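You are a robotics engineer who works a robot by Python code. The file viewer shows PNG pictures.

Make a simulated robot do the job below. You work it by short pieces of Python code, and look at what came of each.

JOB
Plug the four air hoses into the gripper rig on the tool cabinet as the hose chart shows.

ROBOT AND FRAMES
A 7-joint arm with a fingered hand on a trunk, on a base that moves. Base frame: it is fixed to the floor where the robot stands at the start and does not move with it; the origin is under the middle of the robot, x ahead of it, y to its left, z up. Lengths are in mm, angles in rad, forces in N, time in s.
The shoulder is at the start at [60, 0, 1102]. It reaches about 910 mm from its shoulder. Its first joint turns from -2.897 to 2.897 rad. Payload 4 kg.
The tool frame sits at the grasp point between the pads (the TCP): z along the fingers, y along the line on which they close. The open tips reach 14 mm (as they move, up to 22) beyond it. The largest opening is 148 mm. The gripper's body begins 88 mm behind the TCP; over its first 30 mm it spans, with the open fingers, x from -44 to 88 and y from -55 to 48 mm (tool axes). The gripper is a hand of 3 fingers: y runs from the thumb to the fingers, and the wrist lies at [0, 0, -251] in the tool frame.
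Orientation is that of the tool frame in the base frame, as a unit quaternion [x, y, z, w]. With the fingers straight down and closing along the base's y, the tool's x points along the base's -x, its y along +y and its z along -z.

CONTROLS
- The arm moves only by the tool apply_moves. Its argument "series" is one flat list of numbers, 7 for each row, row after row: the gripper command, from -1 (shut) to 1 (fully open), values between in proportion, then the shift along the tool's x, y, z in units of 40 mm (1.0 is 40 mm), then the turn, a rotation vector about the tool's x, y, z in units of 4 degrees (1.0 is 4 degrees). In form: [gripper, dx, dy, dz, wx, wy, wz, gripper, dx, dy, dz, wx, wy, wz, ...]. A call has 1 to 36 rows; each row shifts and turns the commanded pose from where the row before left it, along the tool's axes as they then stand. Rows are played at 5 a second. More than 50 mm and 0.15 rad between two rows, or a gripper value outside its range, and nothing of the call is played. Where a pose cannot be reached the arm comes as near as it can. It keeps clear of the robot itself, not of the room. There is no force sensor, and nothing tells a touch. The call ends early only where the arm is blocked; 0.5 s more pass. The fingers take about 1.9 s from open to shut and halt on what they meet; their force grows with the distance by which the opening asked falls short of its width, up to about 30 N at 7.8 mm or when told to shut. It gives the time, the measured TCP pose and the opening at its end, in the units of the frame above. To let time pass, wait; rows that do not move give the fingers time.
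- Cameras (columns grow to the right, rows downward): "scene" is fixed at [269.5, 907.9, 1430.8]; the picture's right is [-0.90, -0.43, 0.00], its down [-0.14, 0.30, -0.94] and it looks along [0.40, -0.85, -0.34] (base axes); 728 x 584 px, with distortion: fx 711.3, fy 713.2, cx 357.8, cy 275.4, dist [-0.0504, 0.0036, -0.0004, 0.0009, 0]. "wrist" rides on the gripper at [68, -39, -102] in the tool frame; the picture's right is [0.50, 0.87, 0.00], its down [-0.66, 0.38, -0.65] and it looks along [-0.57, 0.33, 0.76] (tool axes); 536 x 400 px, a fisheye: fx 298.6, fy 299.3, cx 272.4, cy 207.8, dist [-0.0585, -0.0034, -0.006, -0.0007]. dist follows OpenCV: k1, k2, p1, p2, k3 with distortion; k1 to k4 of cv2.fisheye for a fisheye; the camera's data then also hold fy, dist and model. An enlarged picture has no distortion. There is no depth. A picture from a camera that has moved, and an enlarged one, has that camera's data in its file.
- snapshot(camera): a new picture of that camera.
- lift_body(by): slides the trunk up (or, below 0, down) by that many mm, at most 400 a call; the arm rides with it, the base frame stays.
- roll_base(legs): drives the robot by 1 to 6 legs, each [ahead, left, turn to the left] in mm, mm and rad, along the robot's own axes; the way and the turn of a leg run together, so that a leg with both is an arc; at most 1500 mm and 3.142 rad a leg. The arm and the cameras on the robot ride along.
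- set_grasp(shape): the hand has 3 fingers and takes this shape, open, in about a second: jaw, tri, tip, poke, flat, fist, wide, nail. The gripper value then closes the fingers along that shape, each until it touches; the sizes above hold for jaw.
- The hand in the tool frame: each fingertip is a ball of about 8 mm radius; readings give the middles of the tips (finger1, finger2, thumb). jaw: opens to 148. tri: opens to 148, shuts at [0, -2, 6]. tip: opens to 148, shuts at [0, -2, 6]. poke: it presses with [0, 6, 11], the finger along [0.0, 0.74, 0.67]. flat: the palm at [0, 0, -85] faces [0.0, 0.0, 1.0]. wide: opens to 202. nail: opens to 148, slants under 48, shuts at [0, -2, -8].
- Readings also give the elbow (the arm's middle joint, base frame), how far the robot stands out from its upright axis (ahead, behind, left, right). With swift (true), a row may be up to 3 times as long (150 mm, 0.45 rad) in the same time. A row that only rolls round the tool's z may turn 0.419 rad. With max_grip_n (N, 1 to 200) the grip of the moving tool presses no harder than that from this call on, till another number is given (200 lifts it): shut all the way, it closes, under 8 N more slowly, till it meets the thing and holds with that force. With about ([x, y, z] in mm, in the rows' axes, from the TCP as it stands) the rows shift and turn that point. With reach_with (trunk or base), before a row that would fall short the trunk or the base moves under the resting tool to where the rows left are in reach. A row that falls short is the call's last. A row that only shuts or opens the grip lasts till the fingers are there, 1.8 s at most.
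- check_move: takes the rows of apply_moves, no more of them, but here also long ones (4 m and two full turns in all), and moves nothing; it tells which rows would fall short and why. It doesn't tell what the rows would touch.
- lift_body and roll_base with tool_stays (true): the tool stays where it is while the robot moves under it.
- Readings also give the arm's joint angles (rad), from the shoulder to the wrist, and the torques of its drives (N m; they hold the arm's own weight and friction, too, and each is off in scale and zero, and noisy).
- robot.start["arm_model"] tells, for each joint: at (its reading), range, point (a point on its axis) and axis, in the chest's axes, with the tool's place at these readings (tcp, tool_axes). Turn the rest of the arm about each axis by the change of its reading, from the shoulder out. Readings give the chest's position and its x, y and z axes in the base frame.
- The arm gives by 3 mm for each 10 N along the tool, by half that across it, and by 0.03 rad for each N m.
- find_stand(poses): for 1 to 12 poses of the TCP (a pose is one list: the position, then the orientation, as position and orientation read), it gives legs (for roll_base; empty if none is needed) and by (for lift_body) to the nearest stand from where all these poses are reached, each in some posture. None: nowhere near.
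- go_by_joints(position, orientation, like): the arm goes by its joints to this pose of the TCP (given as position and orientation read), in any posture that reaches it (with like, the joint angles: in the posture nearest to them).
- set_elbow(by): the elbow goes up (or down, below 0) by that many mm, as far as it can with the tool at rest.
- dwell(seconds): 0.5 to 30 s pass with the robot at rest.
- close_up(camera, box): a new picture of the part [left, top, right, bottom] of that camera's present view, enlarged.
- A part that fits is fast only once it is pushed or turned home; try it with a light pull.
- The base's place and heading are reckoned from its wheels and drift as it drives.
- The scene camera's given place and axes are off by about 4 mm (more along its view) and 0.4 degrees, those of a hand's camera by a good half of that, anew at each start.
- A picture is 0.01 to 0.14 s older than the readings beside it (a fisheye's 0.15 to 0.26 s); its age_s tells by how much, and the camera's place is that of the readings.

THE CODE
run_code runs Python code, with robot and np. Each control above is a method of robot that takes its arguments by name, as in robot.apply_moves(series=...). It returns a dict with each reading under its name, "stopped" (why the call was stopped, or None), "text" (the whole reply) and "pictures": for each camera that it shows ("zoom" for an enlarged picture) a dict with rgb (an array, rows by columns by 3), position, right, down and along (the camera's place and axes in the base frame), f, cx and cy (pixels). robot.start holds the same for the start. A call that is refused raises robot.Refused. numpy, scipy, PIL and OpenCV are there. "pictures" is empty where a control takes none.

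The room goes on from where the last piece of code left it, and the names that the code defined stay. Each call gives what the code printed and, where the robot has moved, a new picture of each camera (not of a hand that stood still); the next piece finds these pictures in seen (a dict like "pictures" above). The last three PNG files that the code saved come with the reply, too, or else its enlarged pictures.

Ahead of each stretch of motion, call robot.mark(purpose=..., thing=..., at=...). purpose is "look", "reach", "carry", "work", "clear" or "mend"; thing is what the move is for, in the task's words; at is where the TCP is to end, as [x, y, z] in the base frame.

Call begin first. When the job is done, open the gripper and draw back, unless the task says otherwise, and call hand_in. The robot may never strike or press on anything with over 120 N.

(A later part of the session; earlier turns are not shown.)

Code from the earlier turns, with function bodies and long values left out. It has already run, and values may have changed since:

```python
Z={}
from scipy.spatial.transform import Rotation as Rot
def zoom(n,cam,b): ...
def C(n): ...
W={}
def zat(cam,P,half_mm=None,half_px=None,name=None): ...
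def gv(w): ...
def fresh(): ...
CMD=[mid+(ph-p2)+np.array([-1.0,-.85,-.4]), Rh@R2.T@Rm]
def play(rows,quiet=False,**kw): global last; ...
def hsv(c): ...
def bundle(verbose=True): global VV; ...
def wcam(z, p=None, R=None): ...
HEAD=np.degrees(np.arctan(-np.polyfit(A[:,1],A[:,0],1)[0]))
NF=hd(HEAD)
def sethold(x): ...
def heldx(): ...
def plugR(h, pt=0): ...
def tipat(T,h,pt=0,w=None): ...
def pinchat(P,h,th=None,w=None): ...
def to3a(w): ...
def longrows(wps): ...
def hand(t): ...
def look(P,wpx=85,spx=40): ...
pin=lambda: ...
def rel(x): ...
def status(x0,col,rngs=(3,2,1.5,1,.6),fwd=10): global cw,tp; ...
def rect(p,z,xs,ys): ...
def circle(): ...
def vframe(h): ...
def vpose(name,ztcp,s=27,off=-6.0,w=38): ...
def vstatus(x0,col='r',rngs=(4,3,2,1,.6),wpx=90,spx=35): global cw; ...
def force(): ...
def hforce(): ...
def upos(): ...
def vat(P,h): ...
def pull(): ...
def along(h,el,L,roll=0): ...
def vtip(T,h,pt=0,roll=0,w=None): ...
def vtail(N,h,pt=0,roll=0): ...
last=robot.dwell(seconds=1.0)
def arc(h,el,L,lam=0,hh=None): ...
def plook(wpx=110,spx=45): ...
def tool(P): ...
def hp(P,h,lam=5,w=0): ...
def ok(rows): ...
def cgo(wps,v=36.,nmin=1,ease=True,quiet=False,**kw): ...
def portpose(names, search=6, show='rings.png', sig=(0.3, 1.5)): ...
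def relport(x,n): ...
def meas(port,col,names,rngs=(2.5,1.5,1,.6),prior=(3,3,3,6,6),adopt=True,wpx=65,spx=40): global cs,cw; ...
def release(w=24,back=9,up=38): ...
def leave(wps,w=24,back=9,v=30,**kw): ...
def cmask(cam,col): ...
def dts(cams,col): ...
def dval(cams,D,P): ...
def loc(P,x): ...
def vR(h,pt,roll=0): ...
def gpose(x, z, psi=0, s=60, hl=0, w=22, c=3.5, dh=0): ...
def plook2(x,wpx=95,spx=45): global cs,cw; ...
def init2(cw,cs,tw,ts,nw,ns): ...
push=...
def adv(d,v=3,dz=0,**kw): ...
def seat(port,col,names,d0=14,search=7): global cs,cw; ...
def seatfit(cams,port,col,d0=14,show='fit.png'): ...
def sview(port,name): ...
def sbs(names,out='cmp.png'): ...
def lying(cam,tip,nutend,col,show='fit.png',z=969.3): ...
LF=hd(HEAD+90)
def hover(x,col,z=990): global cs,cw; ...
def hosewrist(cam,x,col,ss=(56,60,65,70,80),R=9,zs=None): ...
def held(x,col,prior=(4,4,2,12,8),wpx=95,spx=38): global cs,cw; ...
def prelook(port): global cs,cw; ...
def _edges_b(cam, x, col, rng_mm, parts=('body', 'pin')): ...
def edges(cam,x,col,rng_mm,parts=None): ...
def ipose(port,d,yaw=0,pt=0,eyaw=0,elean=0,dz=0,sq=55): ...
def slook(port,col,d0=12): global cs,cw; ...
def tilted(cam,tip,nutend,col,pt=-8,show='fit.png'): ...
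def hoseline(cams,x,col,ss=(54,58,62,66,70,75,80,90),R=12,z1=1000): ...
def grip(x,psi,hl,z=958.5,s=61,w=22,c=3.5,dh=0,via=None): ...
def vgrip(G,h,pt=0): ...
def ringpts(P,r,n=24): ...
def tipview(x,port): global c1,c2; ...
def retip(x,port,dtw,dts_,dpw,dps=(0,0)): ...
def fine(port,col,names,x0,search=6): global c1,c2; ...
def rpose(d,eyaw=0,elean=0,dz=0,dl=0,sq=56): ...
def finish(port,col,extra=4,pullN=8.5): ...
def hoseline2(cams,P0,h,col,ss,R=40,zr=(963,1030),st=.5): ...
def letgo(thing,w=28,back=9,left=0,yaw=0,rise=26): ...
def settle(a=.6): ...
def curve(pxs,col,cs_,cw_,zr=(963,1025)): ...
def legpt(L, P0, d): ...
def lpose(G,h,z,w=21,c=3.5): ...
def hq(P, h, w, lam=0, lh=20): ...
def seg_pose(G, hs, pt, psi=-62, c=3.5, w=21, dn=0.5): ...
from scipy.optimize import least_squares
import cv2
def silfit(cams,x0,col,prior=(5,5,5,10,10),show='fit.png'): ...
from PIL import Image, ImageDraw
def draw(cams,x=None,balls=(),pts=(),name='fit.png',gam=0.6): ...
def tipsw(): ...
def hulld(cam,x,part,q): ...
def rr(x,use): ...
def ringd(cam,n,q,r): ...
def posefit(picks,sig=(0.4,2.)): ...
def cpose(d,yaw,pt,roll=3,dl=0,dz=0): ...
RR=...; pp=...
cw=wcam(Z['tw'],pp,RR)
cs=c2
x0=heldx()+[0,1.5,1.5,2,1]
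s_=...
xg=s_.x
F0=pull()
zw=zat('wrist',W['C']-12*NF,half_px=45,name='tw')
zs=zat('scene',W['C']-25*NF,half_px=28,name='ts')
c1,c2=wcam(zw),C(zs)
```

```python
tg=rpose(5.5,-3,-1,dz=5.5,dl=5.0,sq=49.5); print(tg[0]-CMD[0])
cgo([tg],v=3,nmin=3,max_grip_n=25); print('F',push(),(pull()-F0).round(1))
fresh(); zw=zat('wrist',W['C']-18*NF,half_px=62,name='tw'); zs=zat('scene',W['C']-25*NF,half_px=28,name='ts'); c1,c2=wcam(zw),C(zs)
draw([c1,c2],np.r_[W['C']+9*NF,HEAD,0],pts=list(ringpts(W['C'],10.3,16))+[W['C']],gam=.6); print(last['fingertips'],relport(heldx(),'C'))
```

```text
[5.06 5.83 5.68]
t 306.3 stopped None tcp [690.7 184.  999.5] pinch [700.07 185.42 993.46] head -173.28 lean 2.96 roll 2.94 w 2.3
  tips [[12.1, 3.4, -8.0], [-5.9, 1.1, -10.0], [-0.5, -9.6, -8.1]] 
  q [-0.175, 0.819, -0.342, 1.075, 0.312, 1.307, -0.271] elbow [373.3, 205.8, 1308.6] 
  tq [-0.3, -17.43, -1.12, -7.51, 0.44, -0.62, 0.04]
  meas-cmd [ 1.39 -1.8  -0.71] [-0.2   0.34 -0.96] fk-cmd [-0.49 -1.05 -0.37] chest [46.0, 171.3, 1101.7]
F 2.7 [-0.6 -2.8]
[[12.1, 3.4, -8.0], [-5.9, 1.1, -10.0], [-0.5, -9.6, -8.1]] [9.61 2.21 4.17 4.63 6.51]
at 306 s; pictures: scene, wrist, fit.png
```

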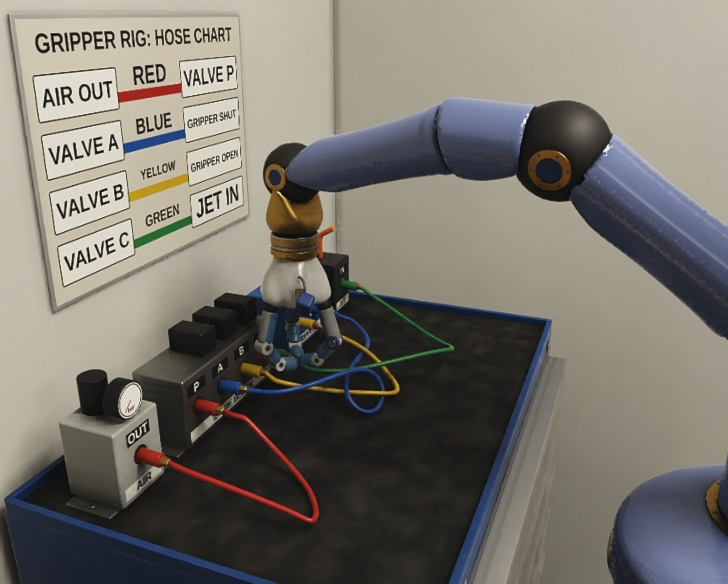

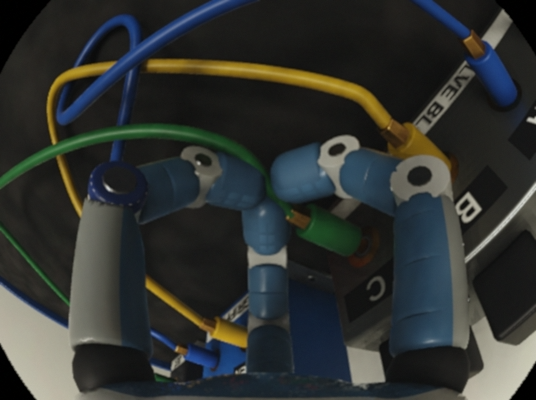

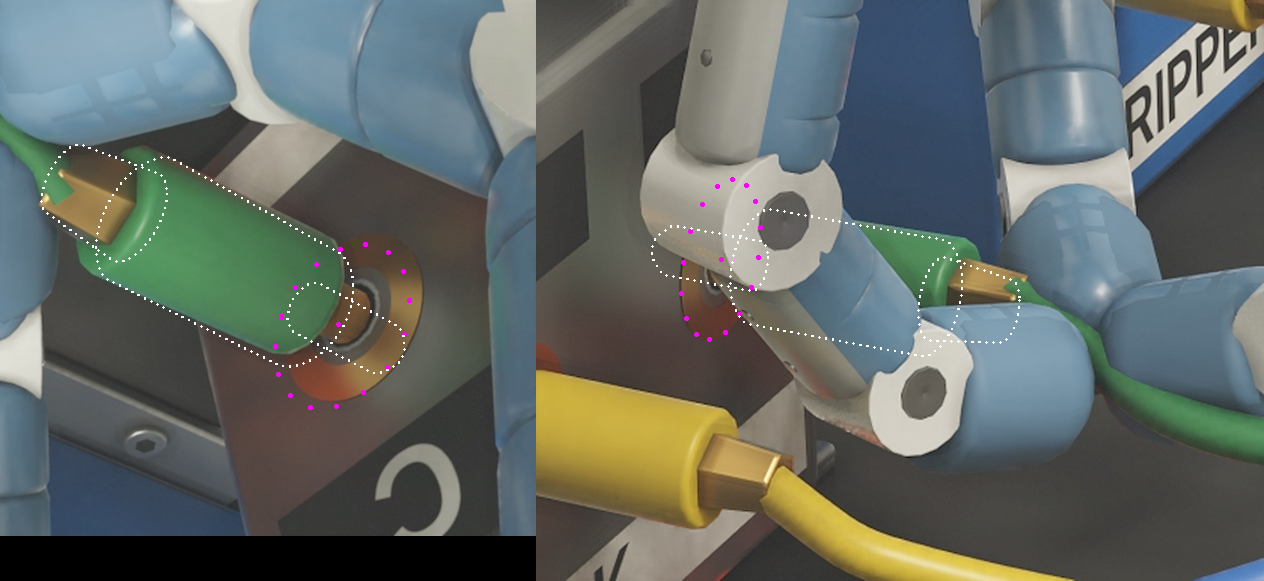

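```python
def cview(d=14):
    global c1,c2
    fresh(); zw=zat('wrist',W['C']-18*NF,half_px=62,name='tw'); zs=zat('scene',W['C']-25*NF,half_px=28,name='ts'); c1,c2=wcam(zw),C(zs)
    draw([c1,c2],np.r_[W['C']+d*NF,HEAD,0],pts=list(ringpts(W['C'],10.3,16))+[W['C']],gam=.6)
f=adv(8.5,v=3,max_grip_n=30); cview()
```

```text
adv 8.5 F 11.9 [  0.7 -11.9] [[11.0, 1.2, -8.4], [-5.0, -0.7, -10.2], [-0.5, -9.6, -8.1]] None
at 308 s; pictures: scene, wrist, fit.png
```

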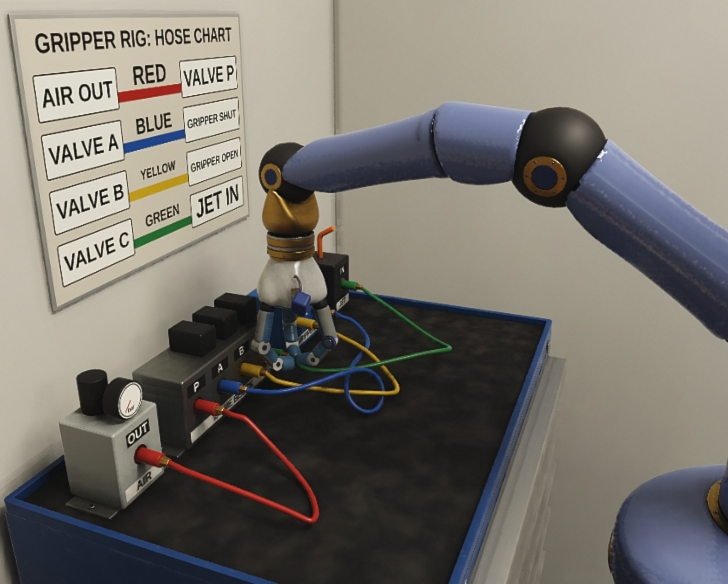

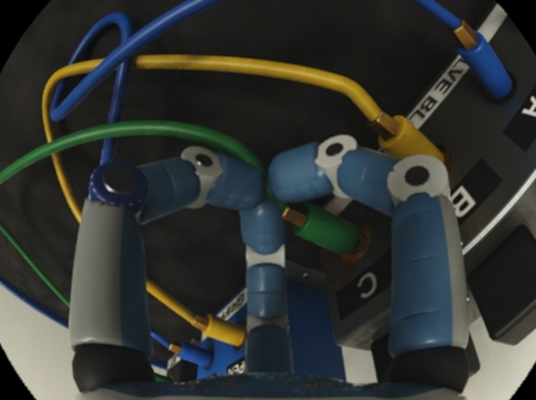

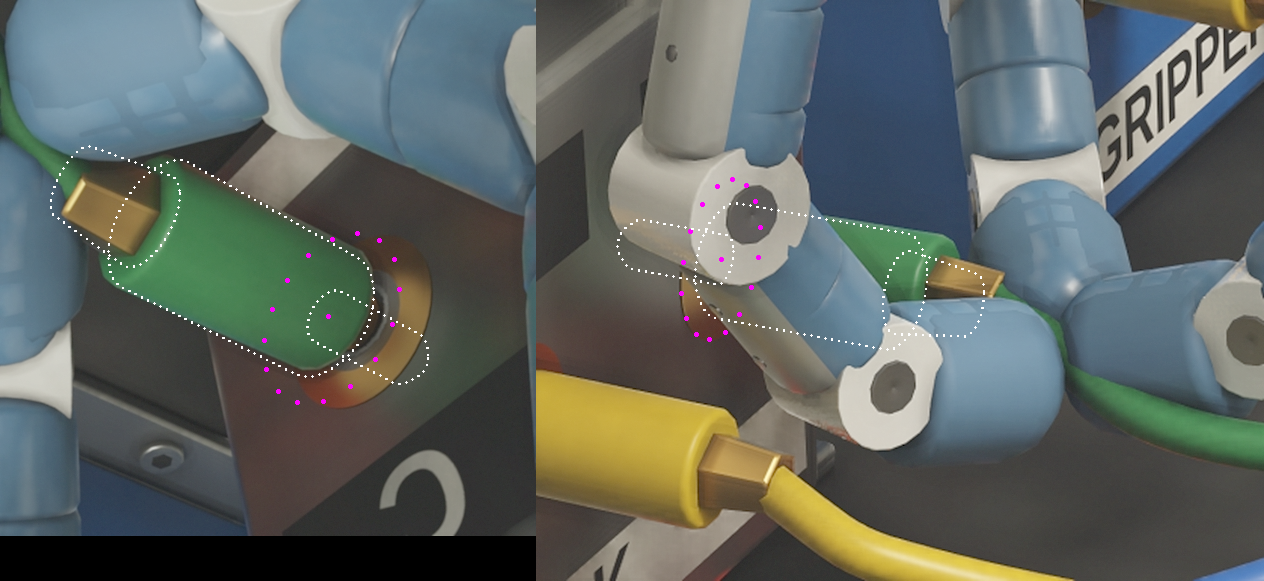

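```python
f=adv(5,v=3); cview()
```

```text
adv 5 F 11.9 [  1.1 -11.9] [[11.0, 1.2, -8.4], [-5.0, -0.7, -10.2], [-0.5, -9.6, -8.1]] None
at 309 s; pictures: scene, wrist, fit.png
```

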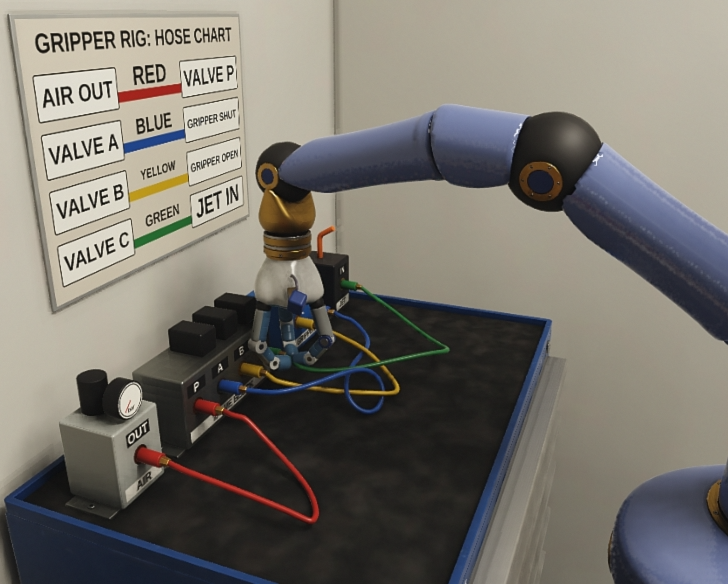

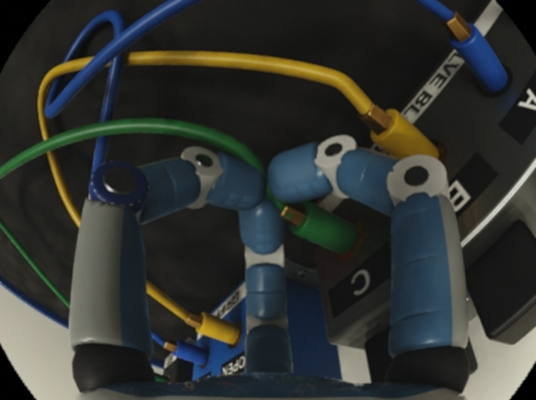

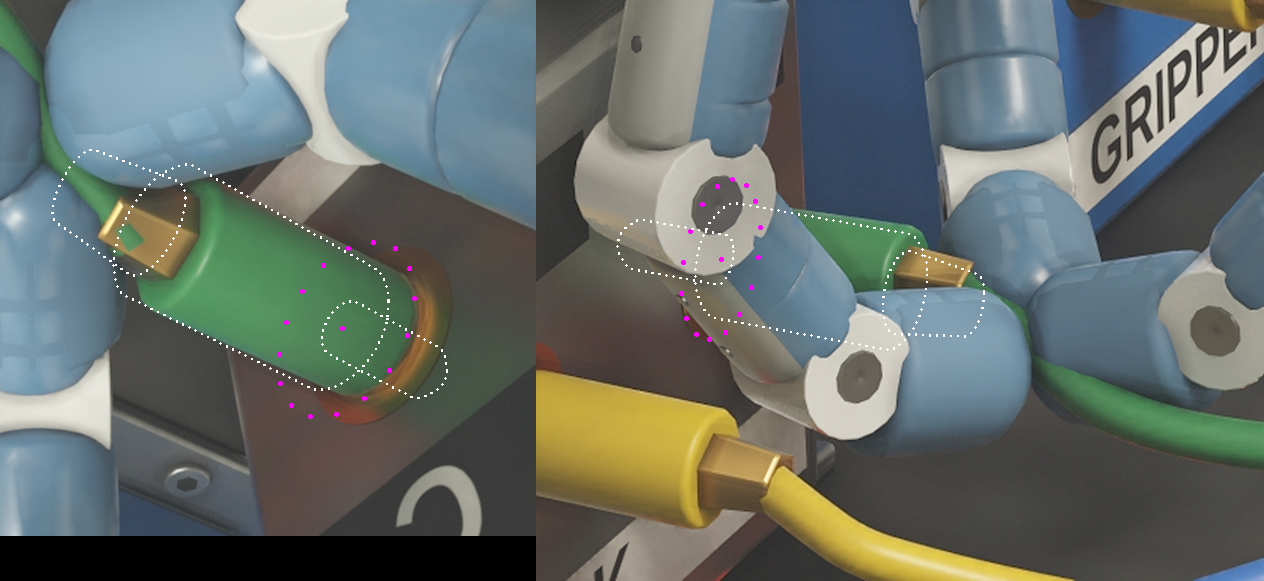

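```python
f=adv(4,v=3); cview(); Z['s1']=Z['ts']
```

```text
adv 4 F 21.4 [  3.4 -21.2] [[11.0, 0.4, -8.4], [-4.5, -1.8, -9.1], [-0.5, -9.6, -8.1]] None
at 310 s; pictures: scene, wrist, fit.png
```

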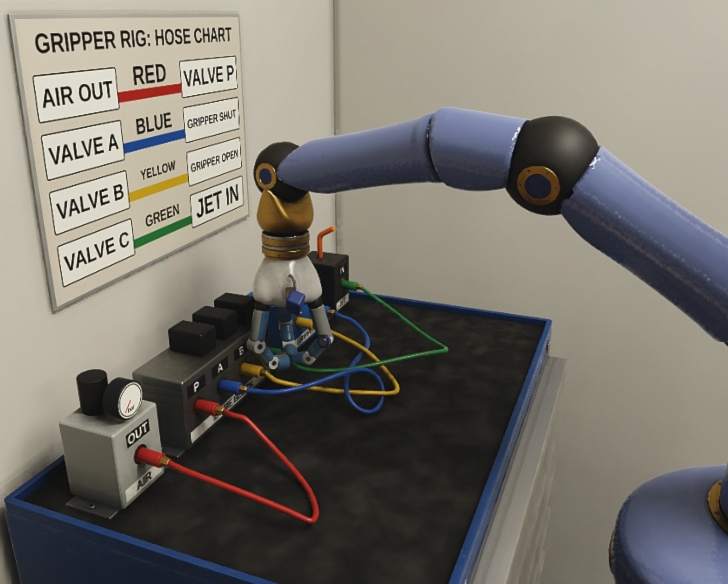

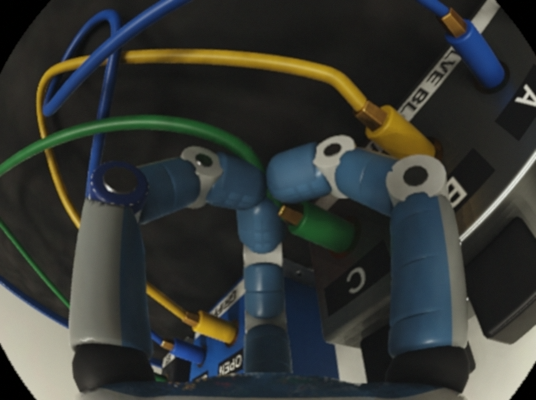

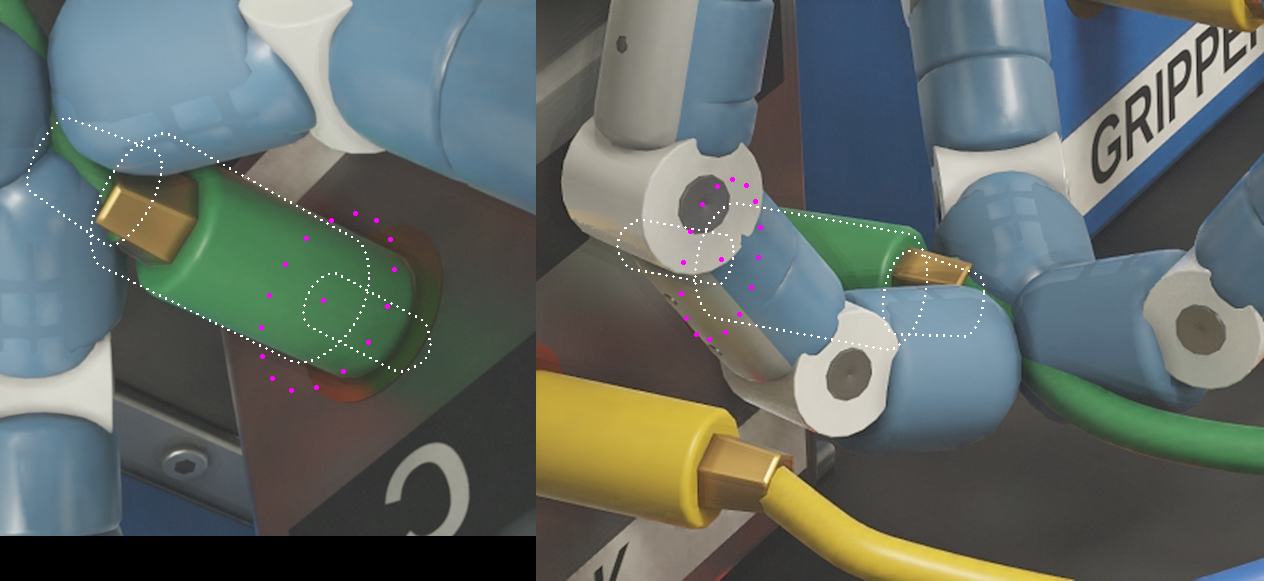

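```python
f=adv(-16,v=5); cview()
```

```text
adv -16 F -6.2 [0.7 6.3] [[9.6, 4.2, -8.4], [-3.9, 0.5, -9.1], [0.0, -8.5, -8.3]] None
at 311 s; pictures: scene, wrist, fit.png
```

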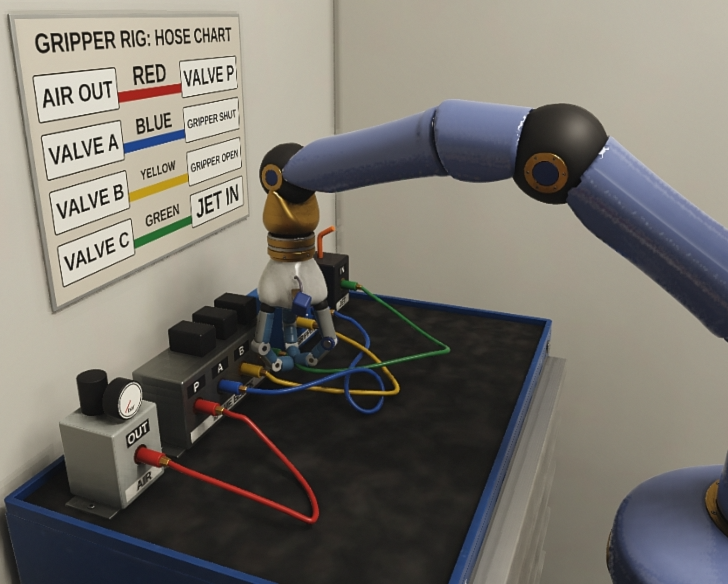

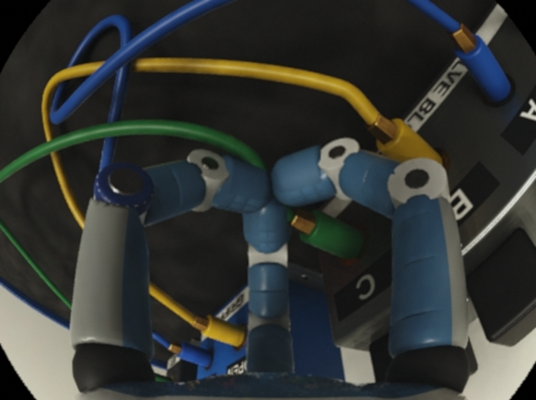

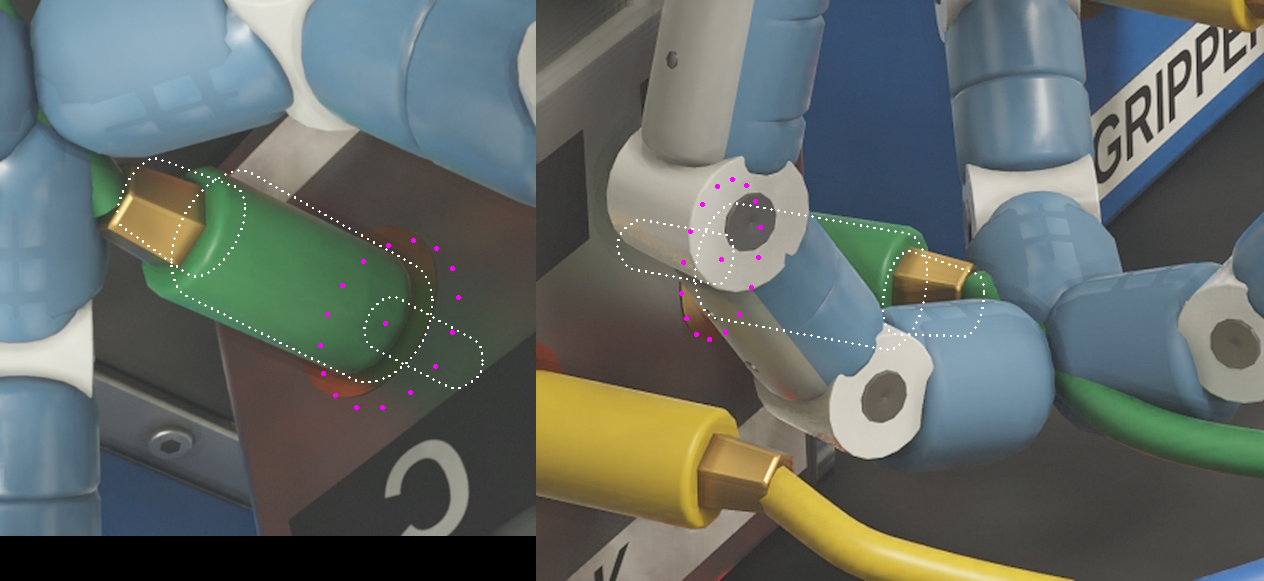

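```python
p,R=CMD[0].copy(),CMD[1].copy()
robot.mark(purpose='clear',thing='green hose plug in VALVE C',at=[540,175,1165])
play([[gv(17),0,0,0,0,0,0]],quiet=True); print('open',last['grip_width'],last['fingertips'],(pull()-F0).round(1))
Rz=lambda a:Rot.from_rotvec([0,0,np.radians(a)]).as_matrix()
cgo([(p-3*NF-4*LF+[0,0,9],Rz(3)@R,20),(p-14*NF-7*LF+[0,0,42],Rz(8)@R,26)],v=12,nmin=3,quiet=True); print(last['position'],(pull()-F0).round(1),last['stopped'])
look(W['C']-45*NF,wpx=150,spx=60); draw([wcam(Z['pr']),C('sr')],None,gam=.75)
```

```text
open 19.5 [[15.1, 7.6, -7.9], [-15.2, 8.4, -8.0], [0.3, -19.0, -7.4]] [-0.4  0.8]
[676.5, 176.1, 1042.0] [0.2 0.7] None
at 314 s; pictures: scene, wrist, fit.png
```

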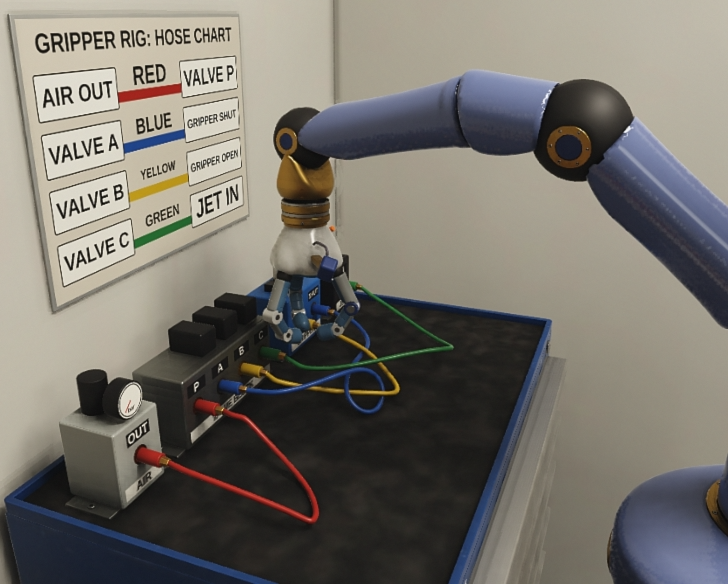

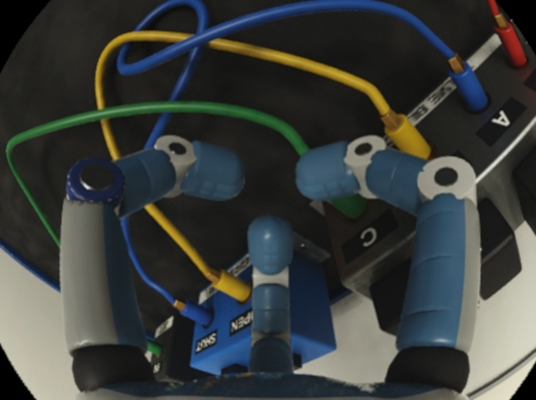

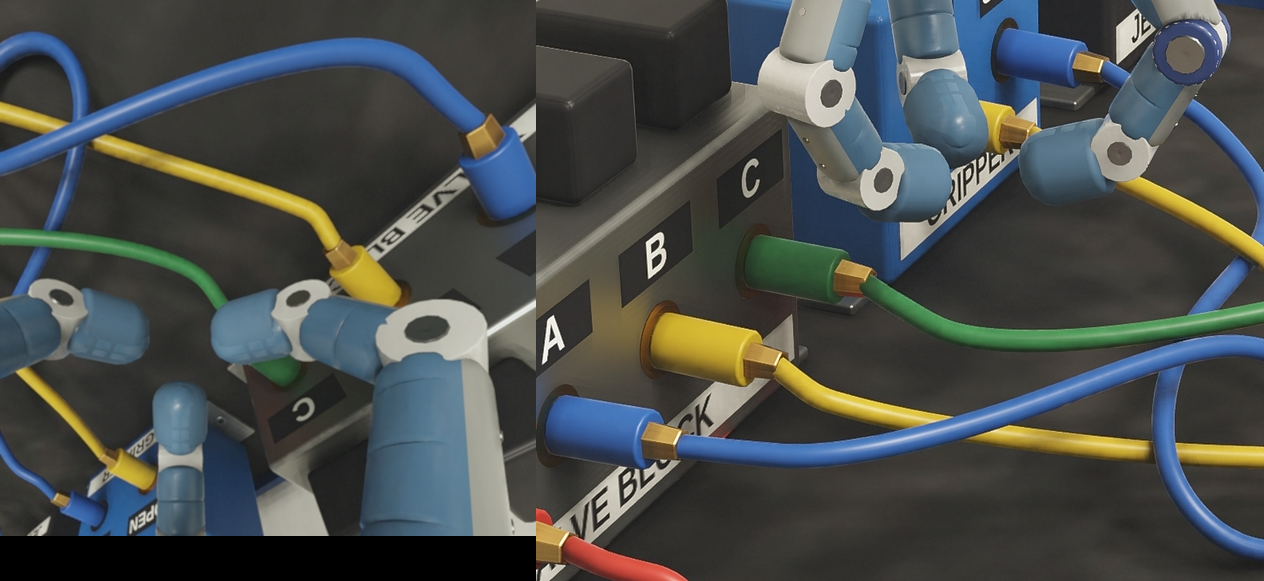

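```python
fresh(); ims=[]
for port,col in [('OUT','r'),('P','r'),('A','b'),('B','y'),('C','g'),('SHUT','b')]:
    z=zat('scene',W[port]-14*NF,half_px=22); c=C(z); print(port,end=' ')
    try: seatfit([c],port,col,14,show='t.png')
    except Exception as e: print(e)
    ims.append(Image.fromarray(np.asarray(z['rgb'])).resize((420,336)))
O=Image.new('RGB',(1260,672))
for i,I in enumerate(ims): O.paste(I,(420*(i%3),336*(i//3)))
O.save('fit.png')
```

```text
OUT OUT depth 13.85 yaw -0.7 pitch 1.2 off 0.02 -0.02 n [38] med 0.08
P P depth 16.98 yaw 0.4 pitch 0.3 off 0.01 -0.01 n [66] med 0.03
A A depth 13.74 yaw 1.1 pitch -1.6 off -0.04 0.06 n [55] med 0.04
B B depth 13.36 yaw -0.1 pitch 1.2 off 0.02 -0.03 n [83] med 0.07
C C depth 13.41 yaw 0.1 pitch 0.4 off -0.01 0.02 n [43] med 0.04
SHUT SHUT depth 14.13 yaw -0.5 pitch 2.2 off 0.01 -0.02 n [47] med 0.04
at 314 s; pictures: t.png, fit.png
```

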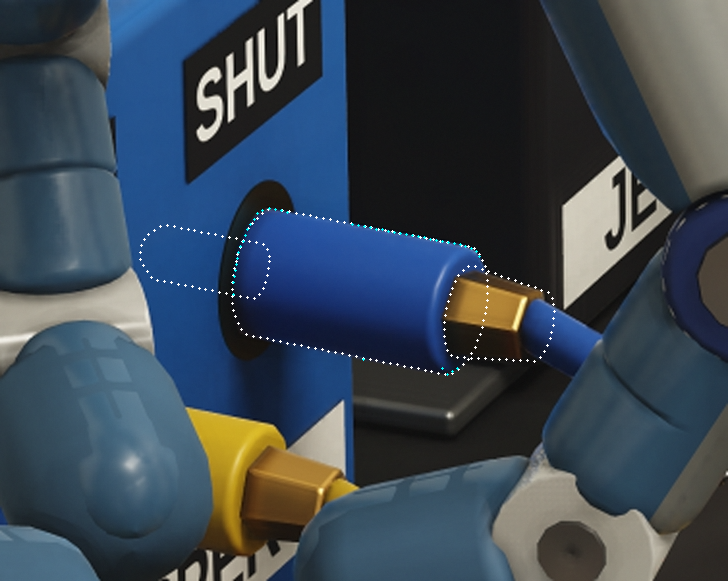

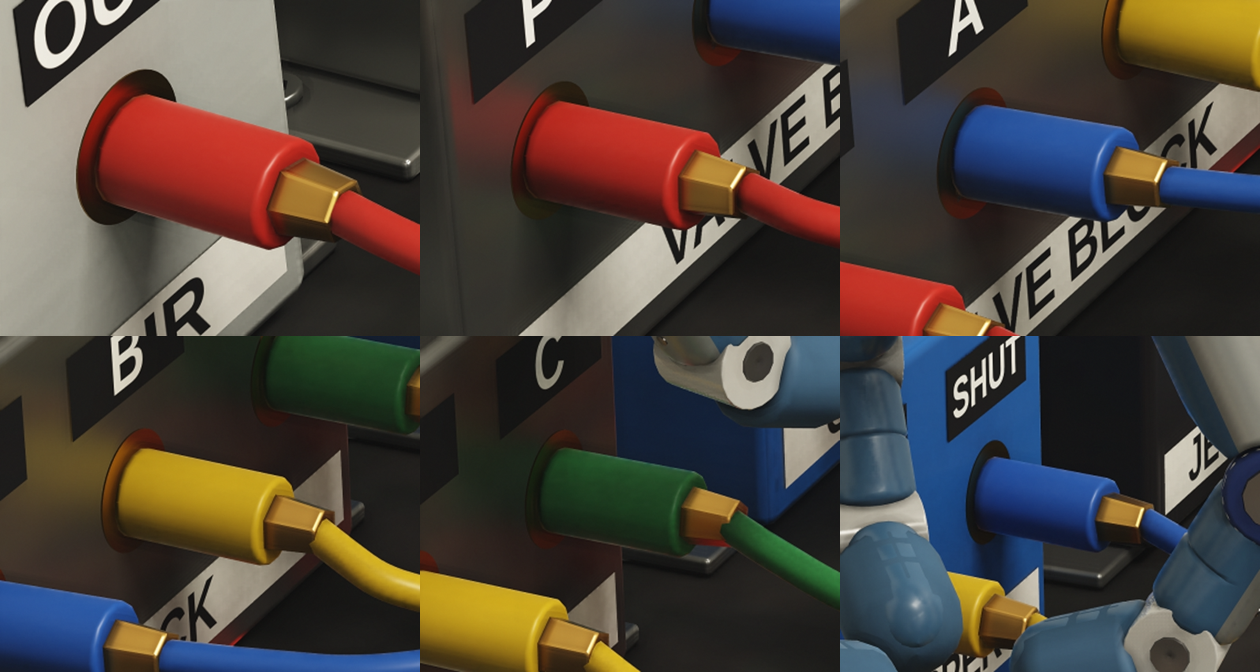

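```python
z=zat('scene',W['C']-25*NF,half_px=28,name='s2')
A_=np.asarray(Z['s1']['rgb']); B_=np.asarray(z['rgb']); print(Z['s1']['cx'],z['cx'],Z['s1']['cy'],z['cy'])
def cr(a): return cv2.resize((255*(a[200:360,300:500]/255.)**.7).astype(np.uint8),None,fx=3,fy=3,interpolation=cv2.INTER_CUBIC)
O=np.hstack([cr(A_),cr(B_)])
for x in range(0,600,60):
    O[:,x]=(O[:,x]*.5+100); O[:,x+600]=(O[:,x+600]*.5+100)
Image.fromarray(O).save('fit.png')
```

```text
1181.0 1181.0 -532.5 -532.5
at 314 s; pictures: fit.png
```

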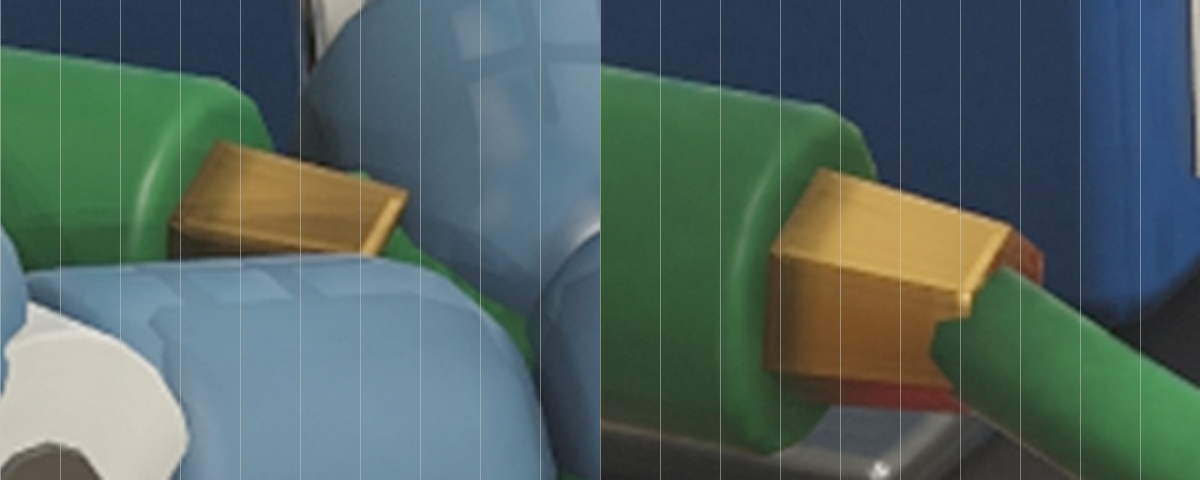

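```python
robot.mark(purpose='clear',thing='gripper rig',at=[520,175,1175])
R=CMD[1].copy()
cgo([(np.array([630,175,1110.]),R,70),(np.array([520,175,1175.]),R,148)],v=30)
fresh(); ims=[]
for port,col in [('OUT','r'),('P','r'),('A','b'),('B','y'),('C','g'),('OPEN','y'),('SHUT','b'),('IN','g')]:
    z=zat('scene',W[port]-14*NF,half_px=20); c=C(z)
    try: seatfit([c],port,col,14,show=None)
    except Exception as e: print(port,e)
    ims.append(Image.fromarray((255*(np.asarray(z['rgb'])/255.)**.75).astype(np.uint8)).resize((360,288)))
O=Image.new('RGB',(1440,576))
for i,I in enumerate(ims): O.paste(I,(360*(i%4),288*(i//4)))
O.save('fit.png')
zoom('a','scene',[30,215,500,560]); zoom('b','scene',[0,0,270,320])
```

```text
t 316.0 stopped None tcp [ 519.2  177.5 1175.7] pinch [ 528.31  180.26 1169.73] head -165.2 lean 3.26 roll 3.26 w 100.4
  tips [[51.3, 28.9, 5.7], [-51.4, 28.8, 6.3], [-0.3, -60.2, 5.8]] 
  q [-0.314, 0.175, -0.386, 1.525, 0.119, 1.471, -0.339] elbow [194.9, 185.4, 1425.0] 
  tq [0.34, -9.26, -0.38, -6.06, 0.16, 0.11, 0.0]
  meas-cmd [-0.8  2.5  0.7] [ 0.17 -0.01 -0.91] fk-cmd [-0.67  2.98  1.1 ] chest [46.7, 170.3, 1101.4]
OUT depth 13.82 yaw -0.8 pitch 1.1 off 0.02 -0.03 n [40] med 0.08
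P depth 16.95 yaw 0.4 pitch 0.3 off 0.01 -0.01 n [66] med 0.04
A depth 13.77 yaw 1.1 pitch -1.7 off -0.04 0.07 n [55] med 0.05
B depth 13.38 yaw -0.3 pitch 1.2 off 0.02 -0.03 n [76] med 0.03
C depth 13.35 yaw 0.0 pitch 0.4 off -0.01 0.02 n [57] med 0.04
OPEN depth 13.98 yaw -0.9 pitch 2.4 off 0.02 -0.05 n [54] med 0.05
SHUT depth 14.13 yaw -0.6 pitch 2.1 off 0.01 -0.02 n [47] med 0.06
IN depth 14.00 yaw -0.3 pitch 1.5 off 0.01 -0.02 n [31] med 0.04
at 317 s; pictures: scene, wrist, fit.png, a.png, b.png
```

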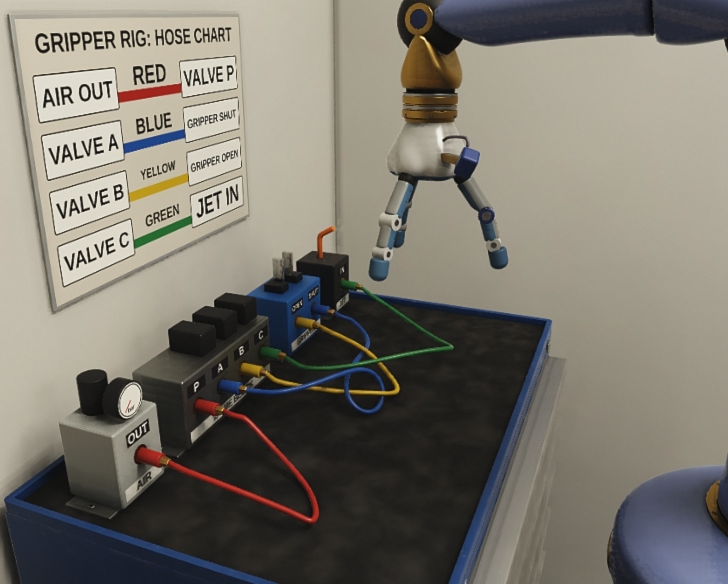

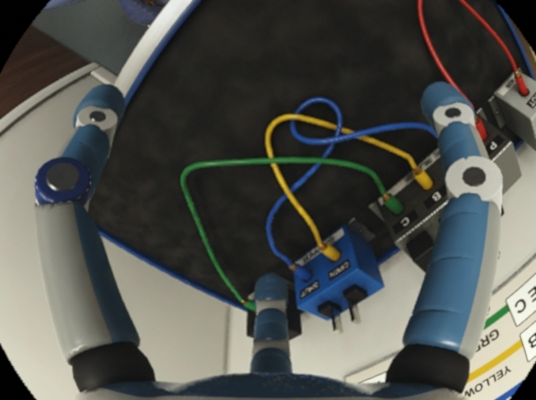

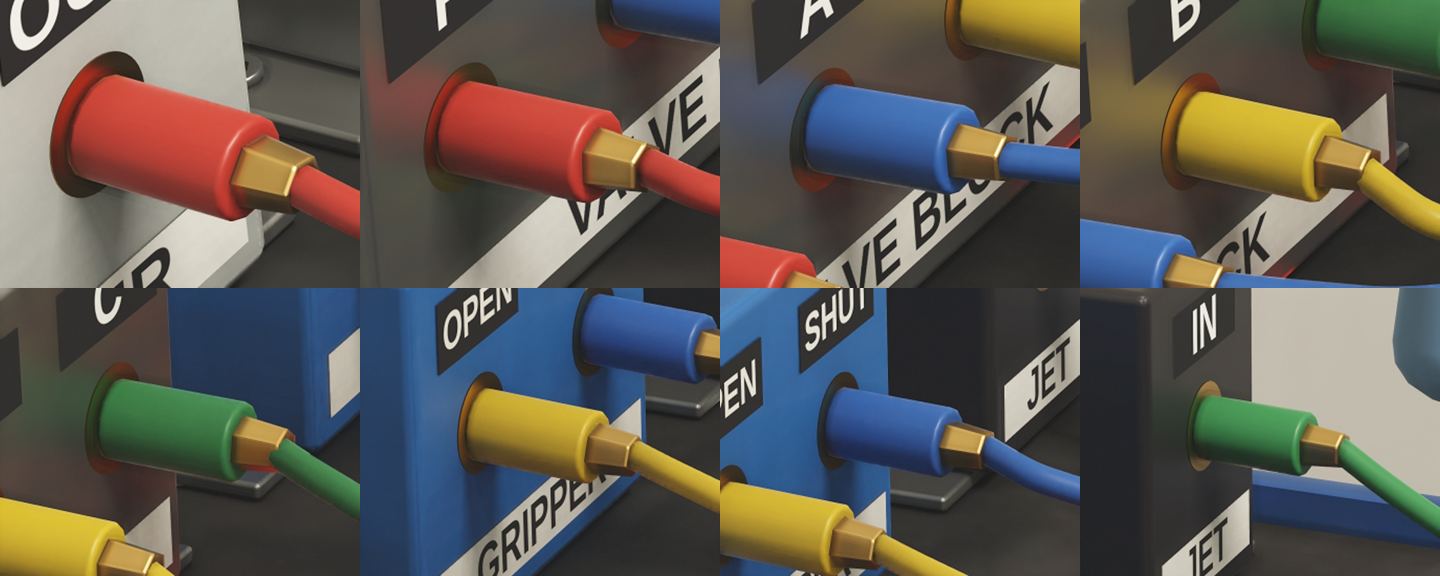

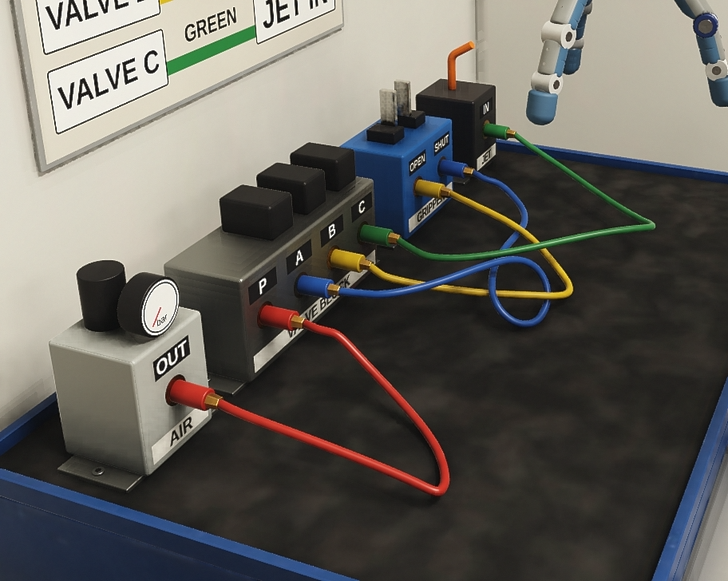

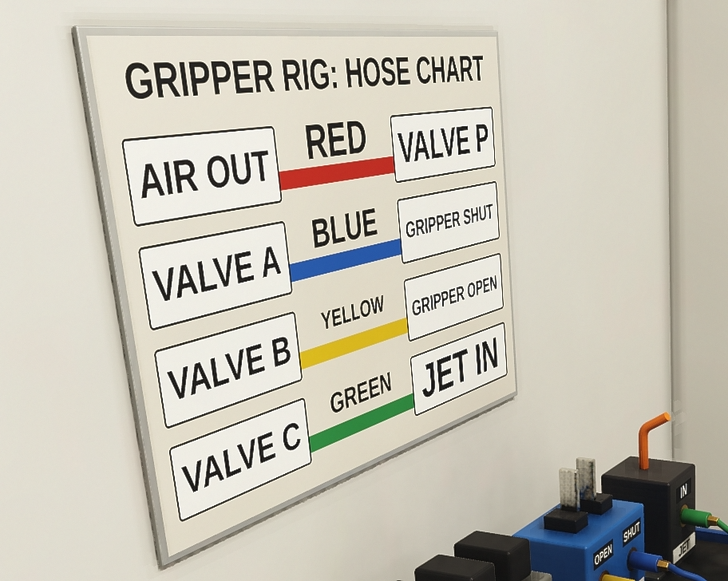

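```python
zp_=C(zat('scene',W['P']-14*NF,half_px=20)); zo_=C(zat('scene',W['OUT']-14*NF,half_px=22))
draw([zp_],np.r_[W['P']+13.8*NF,HEAD,0.3],name='a.png',gam=.8); draw([zo_],np.r_[W['OUT']+13.8*NF,HEAD,1],name='b.png',gam=.8)
```

```text
at 317 s; pictures: a.png, b.png
```

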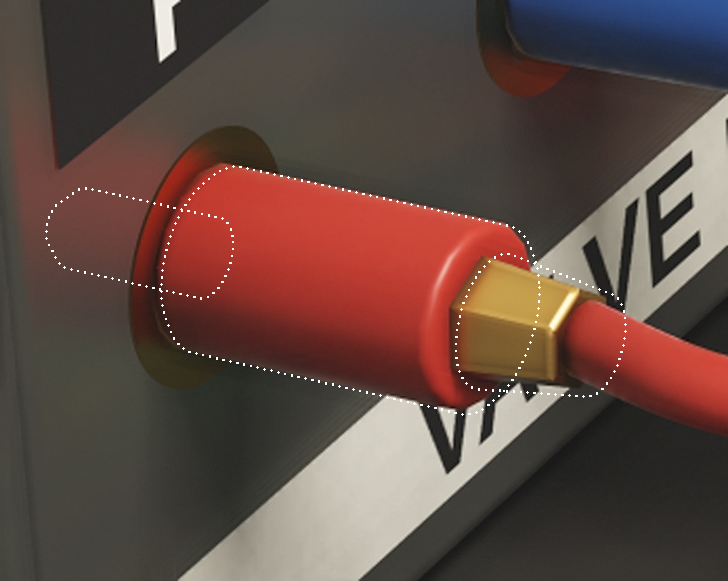

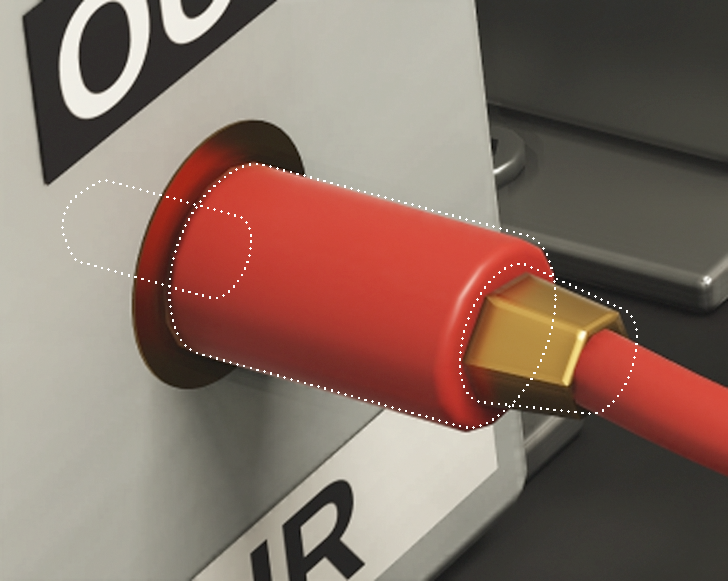

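Request:
hand_in()

```text
Handed in.
```

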